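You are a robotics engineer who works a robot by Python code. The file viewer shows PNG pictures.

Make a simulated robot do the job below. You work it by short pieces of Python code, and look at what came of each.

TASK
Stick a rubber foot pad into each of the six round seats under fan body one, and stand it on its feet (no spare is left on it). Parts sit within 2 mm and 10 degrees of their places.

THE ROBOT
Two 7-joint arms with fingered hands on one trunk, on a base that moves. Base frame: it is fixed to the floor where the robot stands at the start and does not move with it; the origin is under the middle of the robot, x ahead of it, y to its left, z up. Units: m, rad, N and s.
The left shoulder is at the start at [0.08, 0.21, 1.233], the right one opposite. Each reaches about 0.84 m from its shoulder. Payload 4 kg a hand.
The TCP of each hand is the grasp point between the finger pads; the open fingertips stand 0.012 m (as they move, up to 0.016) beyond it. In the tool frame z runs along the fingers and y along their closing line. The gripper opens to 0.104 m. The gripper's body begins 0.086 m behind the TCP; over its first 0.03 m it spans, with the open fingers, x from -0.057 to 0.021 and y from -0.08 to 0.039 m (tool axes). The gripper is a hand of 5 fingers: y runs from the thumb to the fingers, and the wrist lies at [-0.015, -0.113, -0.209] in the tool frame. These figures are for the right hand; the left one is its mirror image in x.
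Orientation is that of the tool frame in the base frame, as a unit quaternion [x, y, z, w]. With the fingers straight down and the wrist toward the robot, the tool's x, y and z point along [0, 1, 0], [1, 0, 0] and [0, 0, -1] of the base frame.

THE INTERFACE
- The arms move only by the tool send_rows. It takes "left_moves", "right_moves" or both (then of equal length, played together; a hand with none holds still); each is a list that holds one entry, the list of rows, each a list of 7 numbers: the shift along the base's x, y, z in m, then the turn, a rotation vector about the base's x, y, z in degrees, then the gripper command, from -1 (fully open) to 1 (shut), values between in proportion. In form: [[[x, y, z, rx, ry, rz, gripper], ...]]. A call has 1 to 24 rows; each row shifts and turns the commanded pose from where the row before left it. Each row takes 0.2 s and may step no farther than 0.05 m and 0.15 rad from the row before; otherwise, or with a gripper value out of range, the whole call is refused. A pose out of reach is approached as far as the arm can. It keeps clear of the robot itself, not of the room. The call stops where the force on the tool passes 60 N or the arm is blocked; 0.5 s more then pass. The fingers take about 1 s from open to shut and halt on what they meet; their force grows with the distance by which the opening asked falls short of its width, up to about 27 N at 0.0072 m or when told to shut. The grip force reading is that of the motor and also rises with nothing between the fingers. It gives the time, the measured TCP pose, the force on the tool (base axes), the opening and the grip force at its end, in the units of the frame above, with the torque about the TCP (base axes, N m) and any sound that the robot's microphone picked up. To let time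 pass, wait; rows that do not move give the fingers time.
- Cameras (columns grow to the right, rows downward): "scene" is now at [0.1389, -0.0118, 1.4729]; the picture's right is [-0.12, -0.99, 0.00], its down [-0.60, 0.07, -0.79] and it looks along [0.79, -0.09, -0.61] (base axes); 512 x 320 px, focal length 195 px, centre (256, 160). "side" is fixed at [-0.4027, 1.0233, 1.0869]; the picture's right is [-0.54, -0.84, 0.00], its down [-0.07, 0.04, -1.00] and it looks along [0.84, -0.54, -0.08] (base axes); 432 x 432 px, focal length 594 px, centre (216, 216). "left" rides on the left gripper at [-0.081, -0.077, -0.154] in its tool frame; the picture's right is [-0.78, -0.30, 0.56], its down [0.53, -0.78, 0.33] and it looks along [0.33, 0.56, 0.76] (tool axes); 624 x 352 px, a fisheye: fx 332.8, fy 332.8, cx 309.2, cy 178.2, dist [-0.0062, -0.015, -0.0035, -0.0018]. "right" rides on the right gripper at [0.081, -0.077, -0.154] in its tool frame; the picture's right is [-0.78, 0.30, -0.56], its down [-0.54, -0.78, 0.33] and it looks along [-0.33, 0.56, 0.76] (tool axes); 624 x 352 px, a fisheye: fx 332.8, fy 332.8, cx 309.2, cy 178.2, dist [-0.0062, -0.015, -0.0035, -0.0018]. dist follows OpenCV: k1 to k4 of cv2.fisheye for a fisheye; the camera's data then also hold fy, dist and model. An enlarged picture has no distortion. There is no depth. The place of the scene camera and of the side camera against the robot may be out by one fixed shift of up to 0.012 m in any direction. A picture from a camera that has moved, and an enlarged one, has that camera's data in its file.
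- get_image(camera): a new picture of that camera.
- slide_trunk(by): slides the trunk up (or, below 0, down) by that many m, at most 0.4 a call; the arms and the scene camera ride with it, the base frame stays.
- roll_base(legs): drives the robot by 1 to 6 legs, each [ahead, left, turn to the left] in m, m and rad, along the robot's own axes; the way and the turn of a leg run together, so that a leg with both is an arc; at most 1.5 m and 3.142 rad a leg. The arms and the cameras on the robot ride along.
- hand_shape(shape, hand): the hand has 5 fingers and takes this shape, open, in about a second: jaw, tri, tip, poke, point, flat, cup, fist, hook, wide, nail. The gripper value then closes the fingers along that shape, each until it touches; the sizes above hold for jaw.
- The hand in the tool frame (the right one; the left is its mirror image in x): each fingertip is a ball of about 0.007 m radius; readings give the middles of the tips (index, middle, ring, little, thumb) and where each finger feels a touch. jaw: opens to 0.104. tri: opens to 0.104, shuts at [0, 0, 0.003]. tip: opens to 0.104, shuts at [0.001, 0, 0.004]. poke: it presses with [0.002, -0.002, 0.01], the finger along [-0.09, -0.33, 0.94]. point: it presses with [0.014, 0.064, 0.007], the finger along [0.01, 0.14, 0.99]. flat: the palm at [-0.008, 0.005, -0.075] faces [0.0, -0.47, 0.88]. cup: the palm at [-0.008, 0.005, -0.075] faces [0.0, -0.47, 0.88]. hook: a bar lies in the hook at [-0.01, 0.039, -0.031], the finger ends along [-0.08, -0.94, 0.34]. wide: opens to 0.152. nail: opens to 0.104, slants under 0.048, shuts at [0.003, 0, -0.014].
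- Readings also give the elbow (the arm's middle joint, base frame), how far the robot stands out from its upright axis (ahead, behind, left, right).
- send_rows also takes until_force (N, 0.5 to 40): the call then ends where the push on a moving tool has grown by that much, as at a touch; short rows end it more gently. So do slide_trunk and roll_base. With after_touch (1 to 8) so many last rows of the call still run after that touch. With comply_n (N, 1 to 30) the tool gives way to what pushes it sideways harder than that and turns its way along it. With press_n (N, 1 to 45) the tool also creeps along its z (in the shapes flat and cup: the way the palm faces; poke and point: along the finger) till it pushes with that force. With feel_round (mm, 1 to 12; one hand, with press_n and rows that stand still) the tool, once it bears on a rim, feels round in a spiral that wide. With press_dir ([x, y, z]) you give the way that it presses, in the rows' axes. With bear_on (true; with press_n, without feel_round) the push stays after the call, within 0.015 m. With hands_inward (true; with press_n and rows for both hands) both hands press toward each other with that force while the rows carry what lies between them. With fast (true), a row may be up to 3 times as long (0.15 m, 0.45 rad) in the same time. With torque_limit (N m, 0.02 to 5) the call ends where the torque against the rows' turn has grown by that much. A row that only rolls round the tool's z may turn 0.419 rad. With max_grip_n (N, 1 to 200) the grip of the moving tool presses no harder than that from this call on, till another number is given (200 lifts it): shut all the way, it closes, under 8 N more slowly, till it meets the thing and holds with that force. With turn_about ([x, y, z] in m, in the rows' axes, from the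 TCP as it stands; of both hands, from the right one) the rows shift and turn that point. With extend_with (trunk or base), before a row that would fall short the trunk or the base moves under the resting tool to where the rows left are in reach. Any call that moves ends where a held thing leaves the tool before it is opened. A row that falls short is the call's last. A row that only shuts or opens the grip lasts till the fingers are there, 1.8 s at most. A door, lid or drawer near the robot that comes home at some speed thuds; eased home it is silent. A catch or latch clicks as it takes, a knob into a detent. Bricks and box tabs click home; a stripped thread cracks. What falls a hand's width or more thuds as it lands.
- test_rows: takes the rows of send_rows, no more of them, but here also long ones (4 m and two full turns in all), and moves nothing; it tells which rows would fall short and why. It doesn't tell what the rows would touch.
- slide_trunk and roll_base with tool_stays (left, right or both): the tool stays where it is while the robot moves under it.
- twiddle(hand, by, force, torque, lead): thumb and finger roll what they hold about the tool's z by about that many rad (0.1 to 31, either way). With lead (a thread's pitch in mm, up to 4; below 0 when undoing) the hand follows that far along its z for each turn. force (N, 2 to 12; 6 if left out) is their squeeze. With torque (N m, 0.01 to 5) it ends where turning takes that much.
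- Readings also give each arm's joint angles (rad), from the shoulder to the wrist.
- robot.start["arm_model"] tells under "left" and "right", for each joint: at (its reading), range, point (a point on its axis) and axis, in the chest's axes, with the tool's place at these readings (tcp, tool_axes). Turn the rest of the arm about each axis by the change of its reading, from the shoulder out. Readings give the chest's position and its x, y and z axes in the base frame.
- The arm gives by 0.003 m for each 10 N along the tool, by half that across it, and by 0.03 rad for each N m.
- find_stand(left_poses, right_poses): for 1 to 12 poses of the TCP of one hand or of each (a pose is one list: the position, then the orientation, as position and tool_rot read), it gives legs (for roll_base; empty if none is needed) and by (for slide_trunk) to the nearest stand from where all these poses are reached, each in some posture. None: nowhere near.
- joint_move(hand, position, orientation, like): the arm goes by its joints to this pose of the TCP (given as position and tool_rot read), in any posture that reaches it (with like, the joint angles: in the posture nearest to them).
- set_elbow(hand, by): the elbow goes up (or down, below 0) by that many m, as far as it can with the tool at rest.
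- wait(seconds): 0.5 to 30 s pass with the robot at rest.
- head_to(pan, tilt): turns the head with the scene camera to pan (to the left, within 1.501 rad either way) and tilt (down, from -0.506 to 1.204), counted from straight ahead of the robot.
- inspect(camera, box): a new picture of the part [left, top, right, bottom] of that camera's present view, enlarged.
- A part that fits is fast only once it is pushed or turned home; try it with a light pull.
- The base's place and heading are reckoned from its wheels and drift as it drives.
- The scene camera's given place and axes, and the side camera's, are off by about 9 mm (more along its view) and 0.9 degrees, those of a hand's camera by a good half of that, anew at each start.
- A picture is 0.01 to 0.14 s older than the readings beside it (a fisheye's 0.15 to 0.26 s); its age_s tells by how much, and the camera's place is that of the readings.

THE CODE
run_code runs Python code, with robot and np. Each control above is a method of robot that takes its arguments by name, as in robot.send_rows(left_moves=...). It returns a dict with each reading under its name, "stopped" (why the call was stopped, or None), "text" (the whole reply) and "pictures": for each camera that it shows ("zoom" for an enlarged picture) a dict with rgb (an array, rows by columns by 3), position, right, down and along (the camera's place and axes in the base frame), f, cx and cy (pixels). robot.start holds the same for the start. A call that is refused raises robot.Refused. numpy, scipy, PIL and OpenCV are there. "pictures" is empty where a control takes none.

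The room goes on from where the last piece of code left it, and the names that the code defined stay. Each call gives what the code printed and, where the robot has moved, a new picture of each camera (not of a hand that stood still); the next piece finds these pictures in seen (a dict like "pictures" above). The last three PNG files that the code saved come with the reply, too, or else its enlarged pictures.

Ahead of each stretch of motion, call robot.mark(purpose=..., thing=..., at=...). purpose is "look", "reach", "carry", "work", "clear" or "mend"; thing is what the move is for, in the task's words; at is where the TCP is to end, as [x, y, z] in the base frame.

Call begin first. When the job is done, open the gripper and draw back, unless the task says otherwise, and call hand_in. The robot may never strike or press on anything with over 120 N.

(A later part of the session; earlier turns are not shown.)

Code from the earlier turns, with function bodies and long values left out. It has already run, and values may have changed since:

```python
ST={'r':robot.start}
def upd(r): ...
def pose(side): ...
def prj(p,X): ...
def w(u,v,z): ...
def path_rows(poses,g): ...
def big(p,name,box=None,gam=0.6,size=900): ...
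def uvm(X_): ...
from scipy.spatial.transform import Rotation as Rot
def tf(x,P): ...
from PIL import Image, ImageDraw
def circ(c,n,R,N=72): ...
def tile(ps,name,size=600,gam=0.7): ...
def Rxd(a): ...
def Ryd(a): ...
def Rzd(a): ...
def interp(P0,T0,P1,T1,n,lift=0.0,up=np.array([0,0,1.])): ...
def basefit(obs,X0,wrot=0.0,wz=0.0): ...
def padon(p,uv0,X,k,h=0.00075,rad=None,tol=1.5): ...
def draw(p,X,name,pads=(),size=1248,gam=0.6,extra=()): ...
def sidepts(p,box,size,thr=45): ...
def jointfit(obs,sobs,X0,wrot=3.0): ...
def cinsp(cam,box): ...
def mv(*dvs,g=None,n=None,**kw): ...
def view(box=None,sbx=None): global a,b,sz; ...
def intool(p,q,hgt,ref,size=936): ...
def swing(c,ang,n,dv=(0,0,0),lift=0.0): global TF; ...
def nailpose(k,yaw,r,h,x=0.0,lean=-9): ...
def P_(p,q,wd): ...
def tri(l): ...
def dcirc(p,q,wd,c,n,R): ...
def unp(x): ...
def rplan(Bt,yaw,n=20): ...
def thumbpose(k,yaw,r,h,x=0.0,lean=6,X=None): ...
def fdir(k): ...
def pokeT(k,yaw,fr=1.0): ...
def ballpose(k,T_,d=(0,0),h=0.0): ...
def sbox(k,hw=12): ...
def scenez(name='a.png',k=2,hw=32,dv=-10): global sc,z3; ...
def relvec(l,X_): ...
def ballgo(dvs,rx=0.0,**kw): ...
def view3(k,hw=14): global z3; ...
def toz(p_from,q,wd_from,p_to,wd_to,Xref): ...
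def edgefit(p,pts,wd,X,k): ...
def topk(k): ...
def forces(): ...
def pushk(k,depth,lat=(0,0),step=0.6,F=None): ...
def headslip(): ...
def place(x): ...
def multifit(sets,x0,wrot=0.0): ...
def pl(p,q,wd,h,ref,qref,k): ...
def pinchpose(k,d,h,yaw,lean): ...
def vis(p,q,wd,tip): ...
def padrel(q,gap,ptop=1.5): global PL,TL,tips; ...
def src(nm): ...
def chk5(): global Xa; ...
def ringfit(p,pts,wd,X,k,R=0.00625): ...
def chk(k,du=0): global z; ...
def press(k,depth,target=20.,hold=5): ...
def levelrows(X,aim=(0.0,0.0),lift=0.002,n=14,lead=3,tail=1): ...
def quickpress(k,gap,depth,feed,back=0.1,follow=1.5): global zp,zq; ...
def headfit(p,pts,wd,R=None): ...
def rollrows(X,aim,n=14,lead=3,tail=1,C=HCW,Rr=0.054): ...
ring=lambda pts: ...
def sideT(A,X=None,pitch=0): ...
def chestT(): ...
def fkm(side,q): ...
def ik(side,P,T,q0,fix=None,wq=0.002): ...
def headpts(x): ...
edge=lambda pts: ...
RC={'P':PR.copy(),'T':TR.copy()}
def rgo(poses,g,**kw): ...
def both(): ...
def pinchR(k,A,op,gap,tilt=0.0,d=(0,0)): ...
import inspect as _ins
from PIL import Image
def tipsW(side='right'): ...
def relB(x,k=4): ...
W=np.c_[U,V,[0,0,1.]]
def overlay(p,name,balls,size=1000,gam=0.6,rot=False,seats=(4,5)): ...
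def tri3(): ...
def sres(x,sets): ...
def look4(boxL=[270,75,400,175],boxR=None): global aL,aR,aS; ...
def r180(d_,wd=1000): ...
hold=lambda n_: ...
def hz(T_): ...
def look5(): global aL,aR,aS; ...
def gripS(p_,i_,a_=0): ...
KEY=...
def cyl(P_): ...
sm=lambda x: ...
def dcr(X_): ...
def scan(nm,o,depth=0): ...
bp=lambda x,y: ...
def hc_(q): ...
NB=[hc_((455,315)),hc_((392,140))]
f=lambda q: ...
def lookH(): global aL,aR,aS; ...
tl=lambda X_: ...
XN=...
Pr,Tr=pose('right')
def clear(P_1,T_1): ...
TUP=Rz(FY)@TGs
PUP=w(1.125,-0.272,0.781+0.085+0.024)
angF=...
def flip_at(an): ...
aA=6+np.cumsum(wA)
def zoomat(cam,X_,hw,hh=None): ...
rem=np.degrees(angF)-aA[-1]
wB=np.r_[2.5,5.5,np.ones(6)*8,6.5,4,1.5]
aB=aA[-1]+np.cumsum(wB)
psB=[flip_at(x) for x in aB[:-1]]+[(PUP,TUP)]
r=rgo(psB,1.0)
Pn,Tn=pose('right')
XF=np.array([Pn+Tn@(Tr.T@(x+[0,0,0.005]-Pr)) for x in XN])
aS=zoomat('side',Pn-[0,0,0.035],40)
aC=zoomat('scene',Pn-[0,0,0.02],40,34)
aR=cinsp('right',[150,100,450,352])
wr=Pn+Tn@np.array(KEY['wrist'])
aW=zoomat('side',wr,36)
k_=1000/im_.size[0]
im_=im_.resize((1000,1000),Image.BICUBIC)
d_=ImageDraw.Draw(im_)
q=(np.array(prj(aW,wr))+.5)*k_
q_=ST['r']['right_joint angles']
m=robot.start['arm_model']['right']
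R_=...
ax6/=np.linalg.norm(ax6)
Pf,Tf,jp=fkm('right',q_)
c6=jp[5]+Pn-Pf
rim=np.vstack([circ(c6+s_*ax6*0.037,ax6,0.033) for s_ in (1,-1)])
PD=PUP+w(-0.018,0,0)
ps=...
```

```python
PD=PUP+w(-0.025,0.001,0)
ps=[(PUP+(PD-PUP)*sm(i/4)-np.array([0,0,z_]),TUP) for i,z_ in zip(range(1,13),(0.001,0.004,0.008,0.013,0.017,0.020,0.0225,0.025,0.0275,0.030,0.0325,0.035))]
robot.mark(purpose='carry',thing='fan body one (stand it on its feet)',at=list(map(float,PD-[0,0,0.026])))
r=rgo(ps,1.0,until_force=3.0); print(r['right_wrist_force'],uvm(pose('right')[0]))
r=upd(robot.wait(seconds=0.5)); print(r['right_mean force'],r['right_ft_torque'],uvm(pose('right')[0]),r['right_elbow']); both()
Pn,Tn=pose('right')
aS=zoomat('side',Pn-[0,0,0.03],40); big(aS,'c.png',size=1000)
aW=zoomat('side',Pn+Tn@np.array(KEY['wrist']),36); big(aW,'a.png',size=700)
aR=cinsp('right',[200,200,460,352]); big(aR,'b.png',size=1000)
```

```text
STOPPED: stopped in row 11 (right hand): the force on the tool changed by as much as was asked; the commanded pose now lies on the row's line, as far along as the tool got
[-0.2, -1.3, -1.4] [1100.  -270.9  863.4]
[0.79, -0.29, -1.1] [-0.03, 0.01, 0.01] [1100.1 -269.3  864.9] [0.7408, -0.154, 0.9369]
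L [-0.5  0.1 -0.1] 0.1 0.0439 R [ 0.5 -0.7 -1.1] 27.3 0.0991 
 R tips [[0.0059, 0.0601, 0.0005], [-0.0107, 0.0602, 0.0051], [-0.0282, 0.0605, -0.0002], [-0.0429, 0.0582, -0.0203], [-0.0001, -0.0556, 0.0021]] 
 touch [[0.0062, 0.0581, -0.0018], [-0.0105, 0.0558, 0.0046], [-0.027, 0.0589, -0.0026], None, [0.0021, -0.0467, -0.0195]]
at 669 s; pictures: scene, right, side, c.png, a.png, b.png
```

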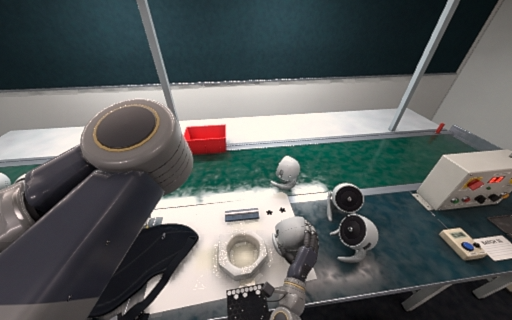

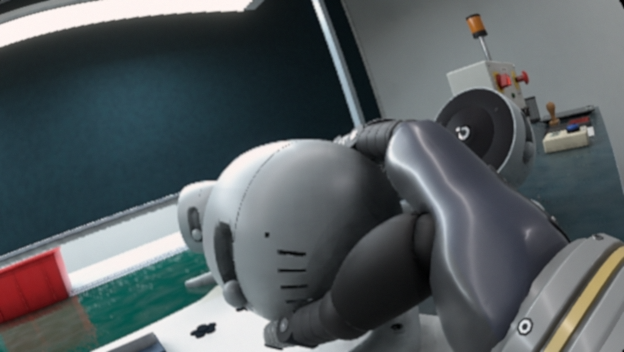

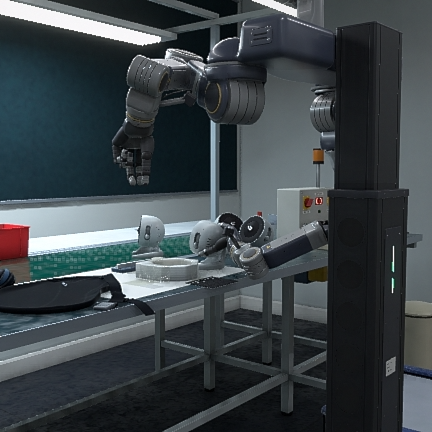

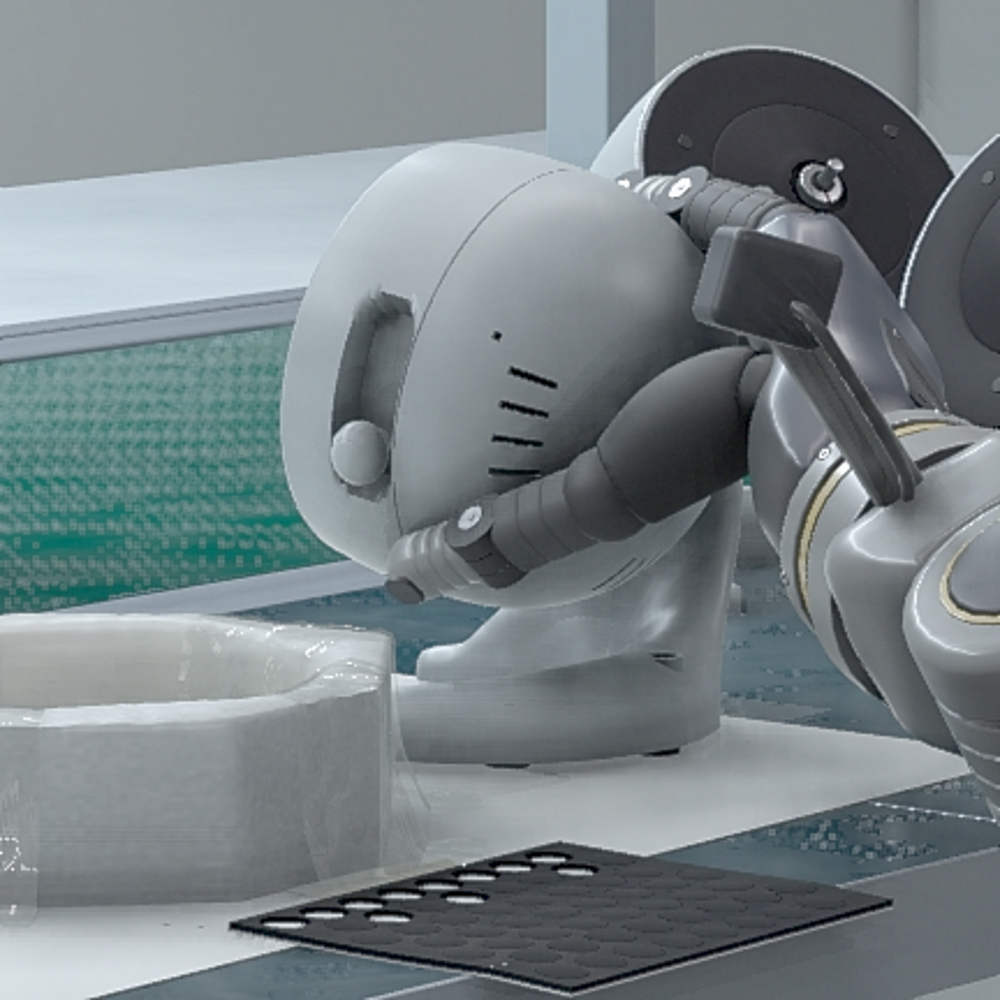

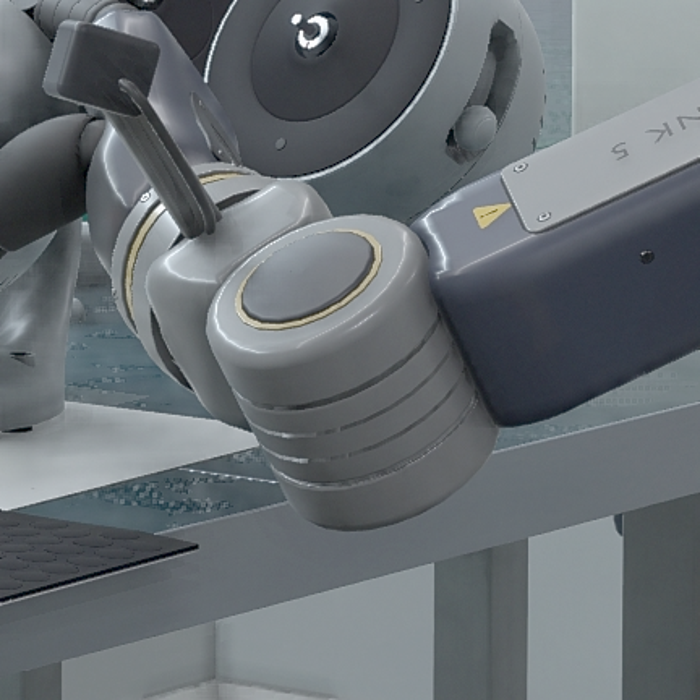

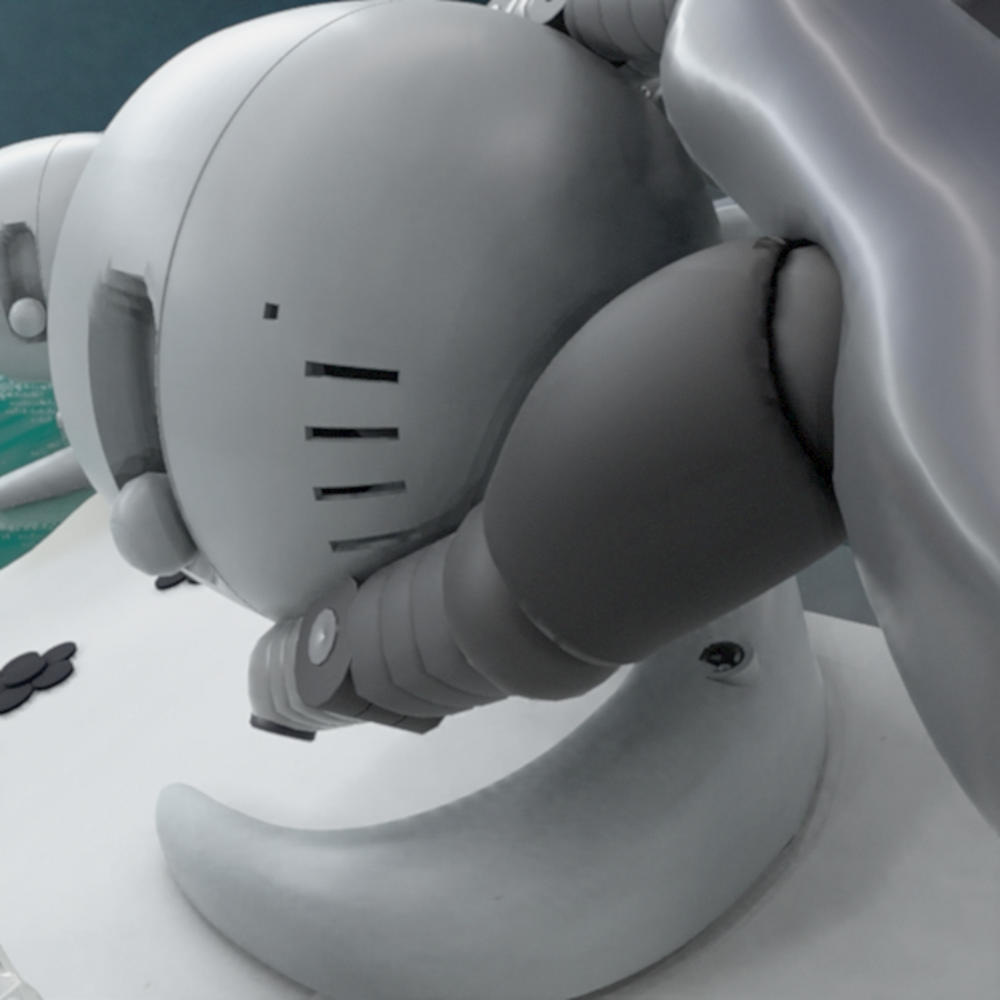

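```python
P0_,T0_=RC['P'].copy(),RC['T'].copy()
END=P0_-0.135*T0_[:,2]+[0,0,0.07]
B0,B1,B2,B3=P0_-[0,0,0.0008],P0_-0.06*T0_[:,2],P0_-0.115*T0_[:,2]+[0,0,0.01],END
n_=12; ps=[(B0-0.0008*T0_[:,2],T0_)]; gs=[1-0.126/0.076]
for i in range(1,n_+1):
    s=0.8*sm(i/n_)+0.2*(i/n_)**1.3
    ps.append(((1-s)**3*B0+3*(1-s)**2*s*B1+3*(1-s)*s*s*B2+s**3*B3,T0_)); gs.append(1-0.126/0.076 if i<3 else max(-1,1-(0.126+0.008*(i-2))/0.076))
print([np.round((p_-P0_)@T0_*1e3,1) for p_,_ in ps]); print(np.round(gs,2))
tr=robot.test_rows(right_moves=[path_rows([(P0_,T0_)]+ps,gs)])['text']; print(tr[:200])
if tr.startswith('every row'):
    robot.mark(purpose='clear',thing='fan body one',at=list(map(float,END)))
    r=rgo([(B0,T0_)],1.0,max_grip_n=4); print(r['right_wrist_force'],r['right_grip_force'])
    r=rgo(ps,gs); r=upd(robot.wait(seconds=1.0)); both(); print(uvm(pose('right')[0]),r['right_elbow']); print(r['text'][-300:])
    FC=P0_.copy()
    aS=zoomat('side',FC-[0,0,0.02],38); big(aS,'c.png',size=1000)
    aC=zoomat('scene',FC-[0,0,0.02],64,44); big(aC,'a.png',size=1100)
```

```text
[array([-0.6, -0.5, -0.6]), array([-0.6, -0.4, -4.1]), array([ -0.3,  -0.3, -14. ]), array([  0.3,   0.3, -28. ]), array([  1.7,   1.4, -45. ]), array([  4.4,   3.5, -63.5]), array([  8.6,   6.9, -82.2]), array([  14.7,   11.8, -100. ]), array([  22.4,   18.1, -115.8]), array([  31.4,   25.3, -129. ]), array([  40.5,   32.6, -139.2]), array([  48.4,   38.9, -146.1]), array([  53.3,   42.9, -149.9])]
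[-0.66 -0.66 -0.66 -0.76 -0.87 -0.97 -1.   -1.   -1.   -1.   -1.   -1.   -1.  ]
every row is in reach
right fingertips at the last pose, as now bent (base frame): [[1.03, -0.001, 1.004], [1.035, -0.01, 0.99], [1.032, -0.024, 0.979], [1.013, -0.038, 0.97], [0.986, 0.075, 0.928]]
[1.0, -1.2, 0.4] 8.1
L [ 0.   0.2 -0.2] 0.1 0.0439 R [-0.2  0.1  0. ] 0.0 0.1518 
 R tips [[0.0066, 0.083, -0.014], [-0.0119, 0.0826, -0.013], [-0.0279, 0.083, -0.0171], [-0.0458, 0.0764, -0.0384], [0.0, -0.0832, -0.0145]] 
 touch None
[ 967.7 -276.   962.5] [0.747, -0.2614, 0.9872]
.9872]
trunk travel left (down, up): [-0.603, 0.237]
robot x, y, heading: [0.6124, 0.0977, 0.311]
stands out: [0.414, 0.27, 0.404, 0.455]
chest position: [0.6137, 0.1008, 1.2276]
chest axes: [[0.9528, 0.3036, -0.0015], [-0.3036, 0.9528, 0.0003], [0.0015, 0.0002, 1.0]]
head pan, tilt: [-0.115, 0.653]
at 675 s; pictures: scene, right, side, c.png, a.png
```

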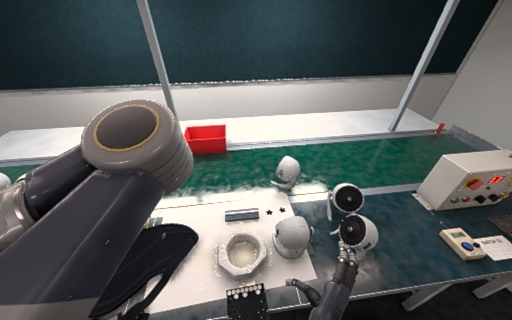

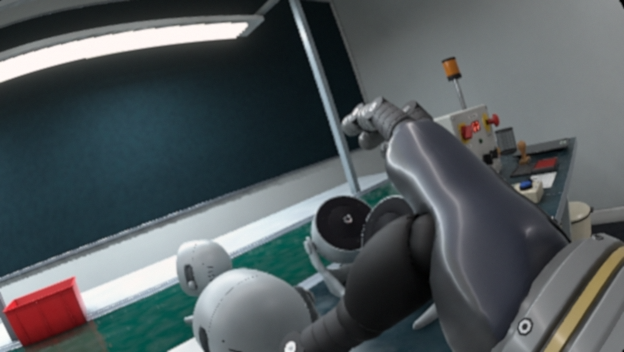

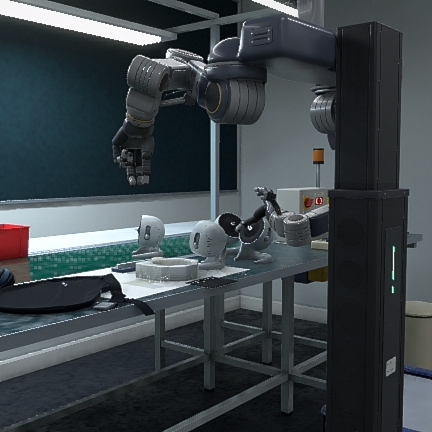

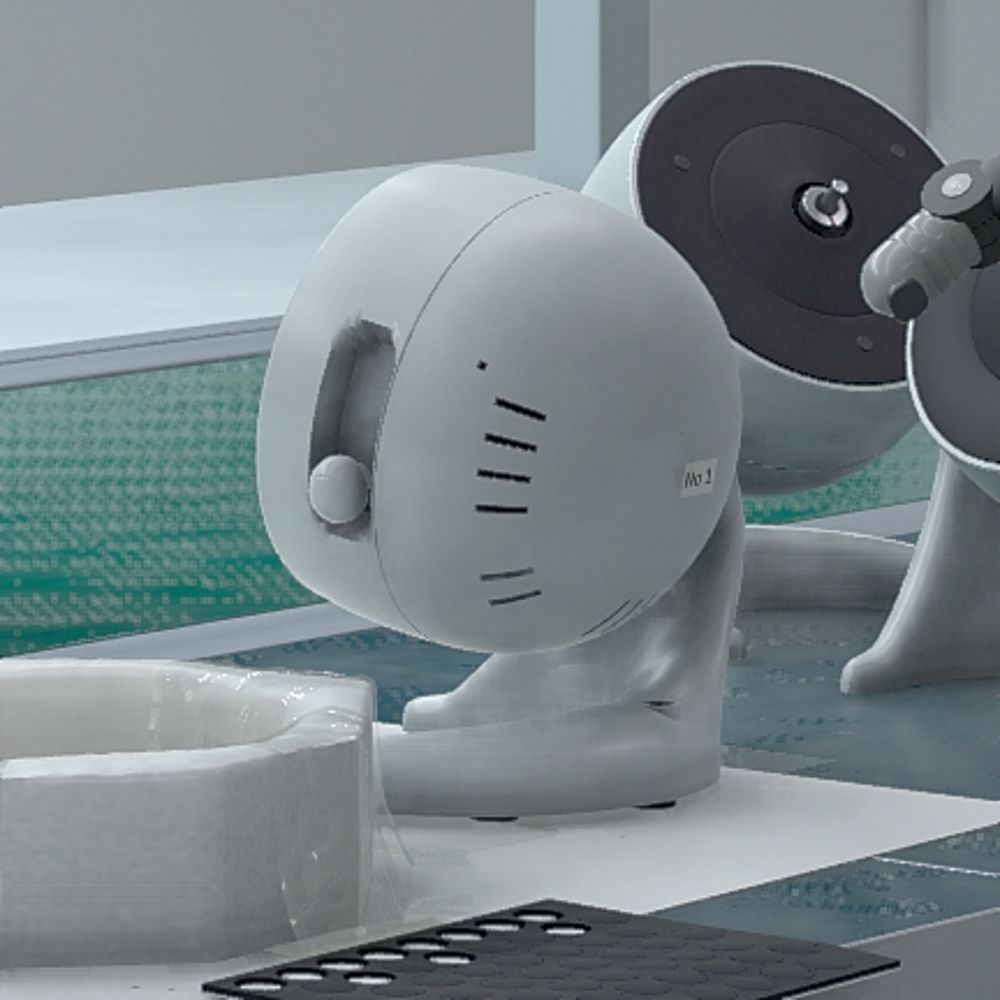

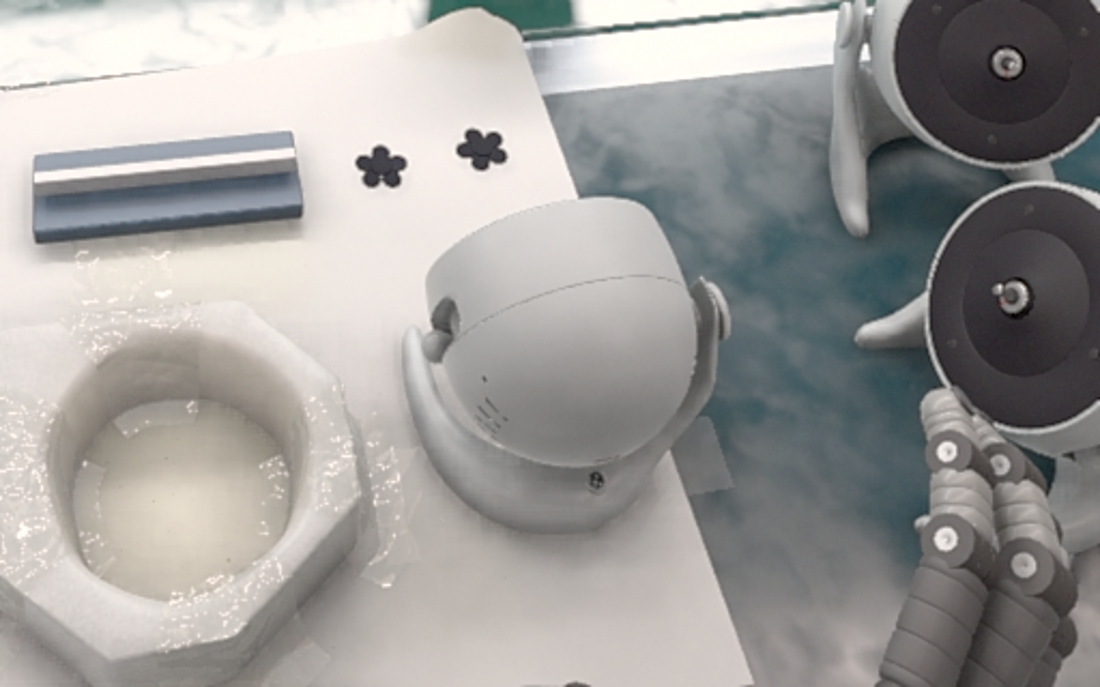

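```python
z5=cinsp('scene',[180,170,400,320]); big(z5,'a.png',size=1300)
z6=zoomat('side',w(1.085,-0.262,0.790),20,12); big(z6,'c.png',size=1100)
z7=cinsp('left',[330,0,600,200]); big(z7,'b.png',size=1100)
r=ST['r']; print('gap of right tips to the head, mm',[round(np.linalg.norm(t-FC)*1e3-64) for t in tipsW()],'to neighbour',[round(np.linalg.norm(t-NB[0])*1e3-72) for t in tipsW()],r['left_touch'] if 'left_touch' in r else None,r.get('right_touch'))
```

```text
gap of right tips to the head, mm [152, 146, 147, 160, 114] to neighbour [170, 154, 144, 145, 242] None None
at 675 s; pictures: a.png, c.png, b.png
```

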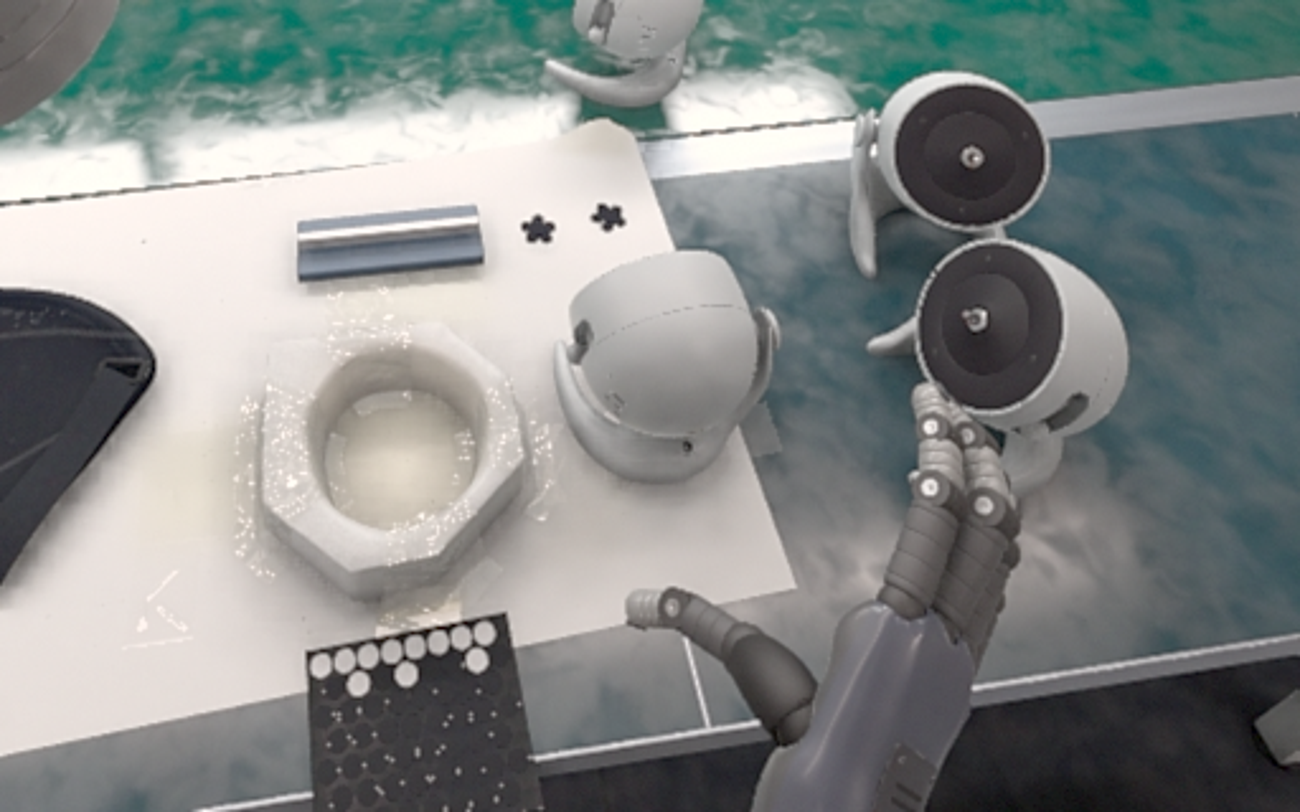

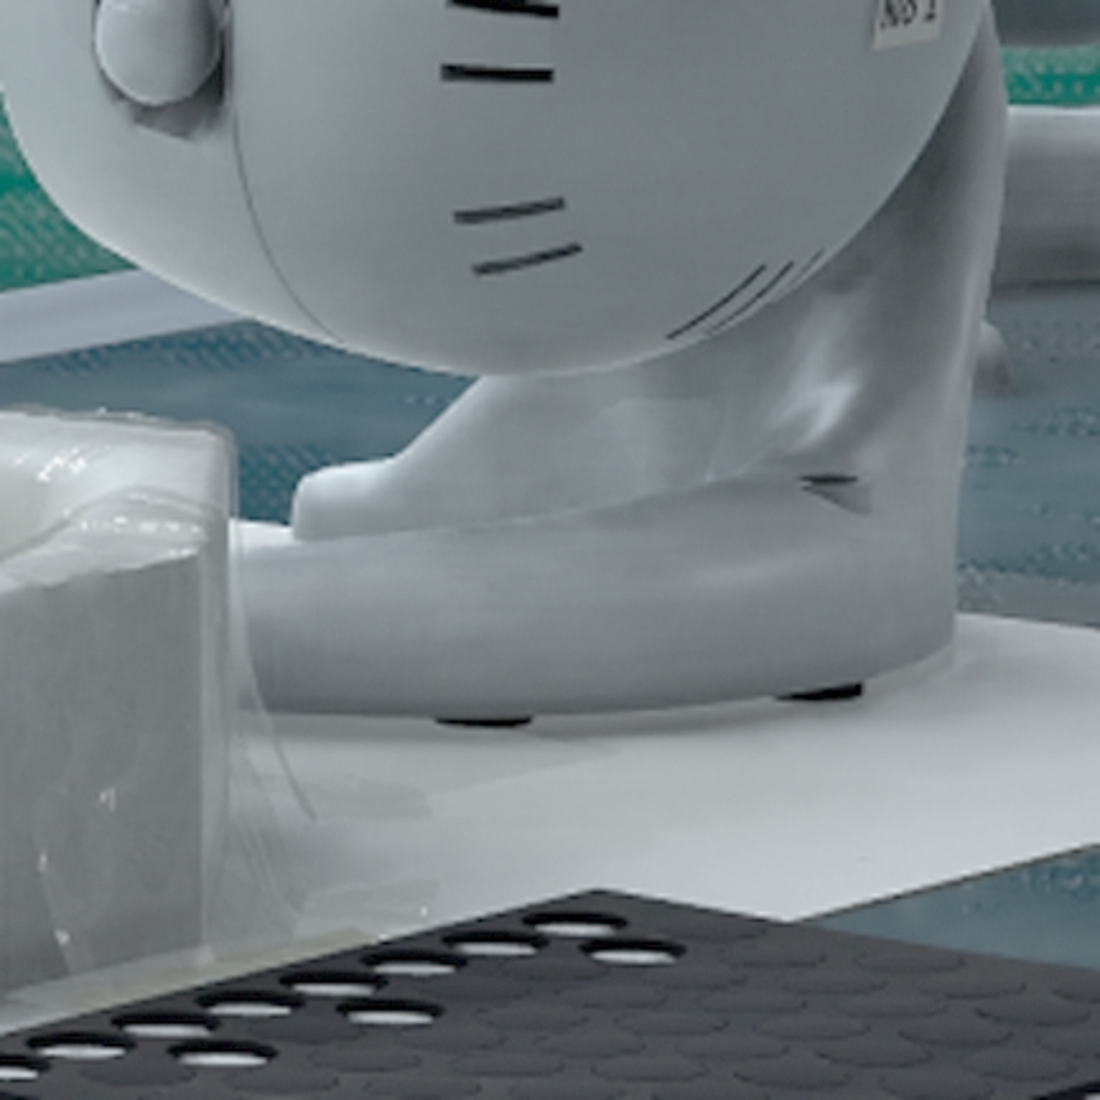

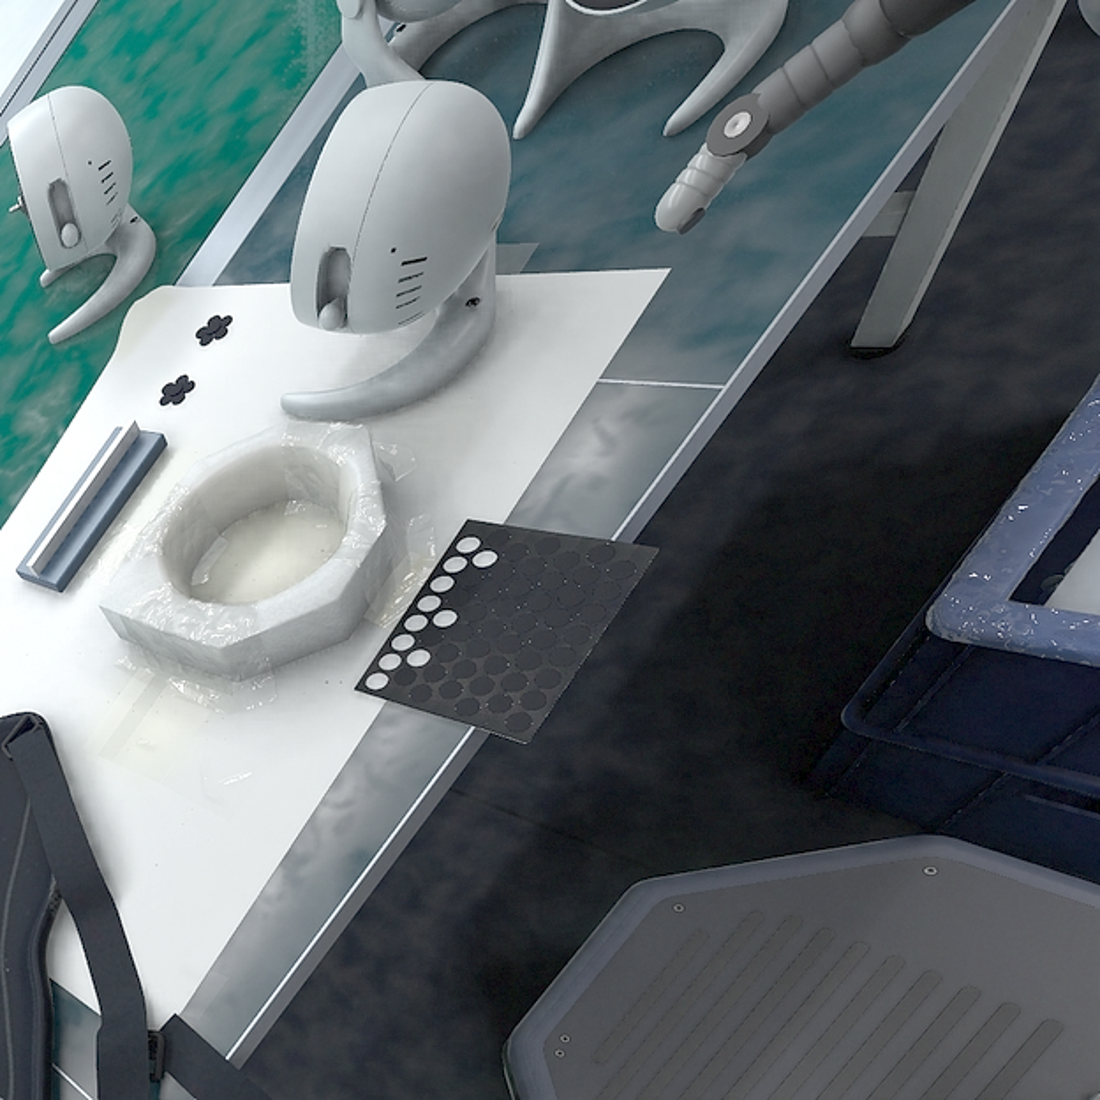

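Request:
hand_in()

```text
Handed in.
```

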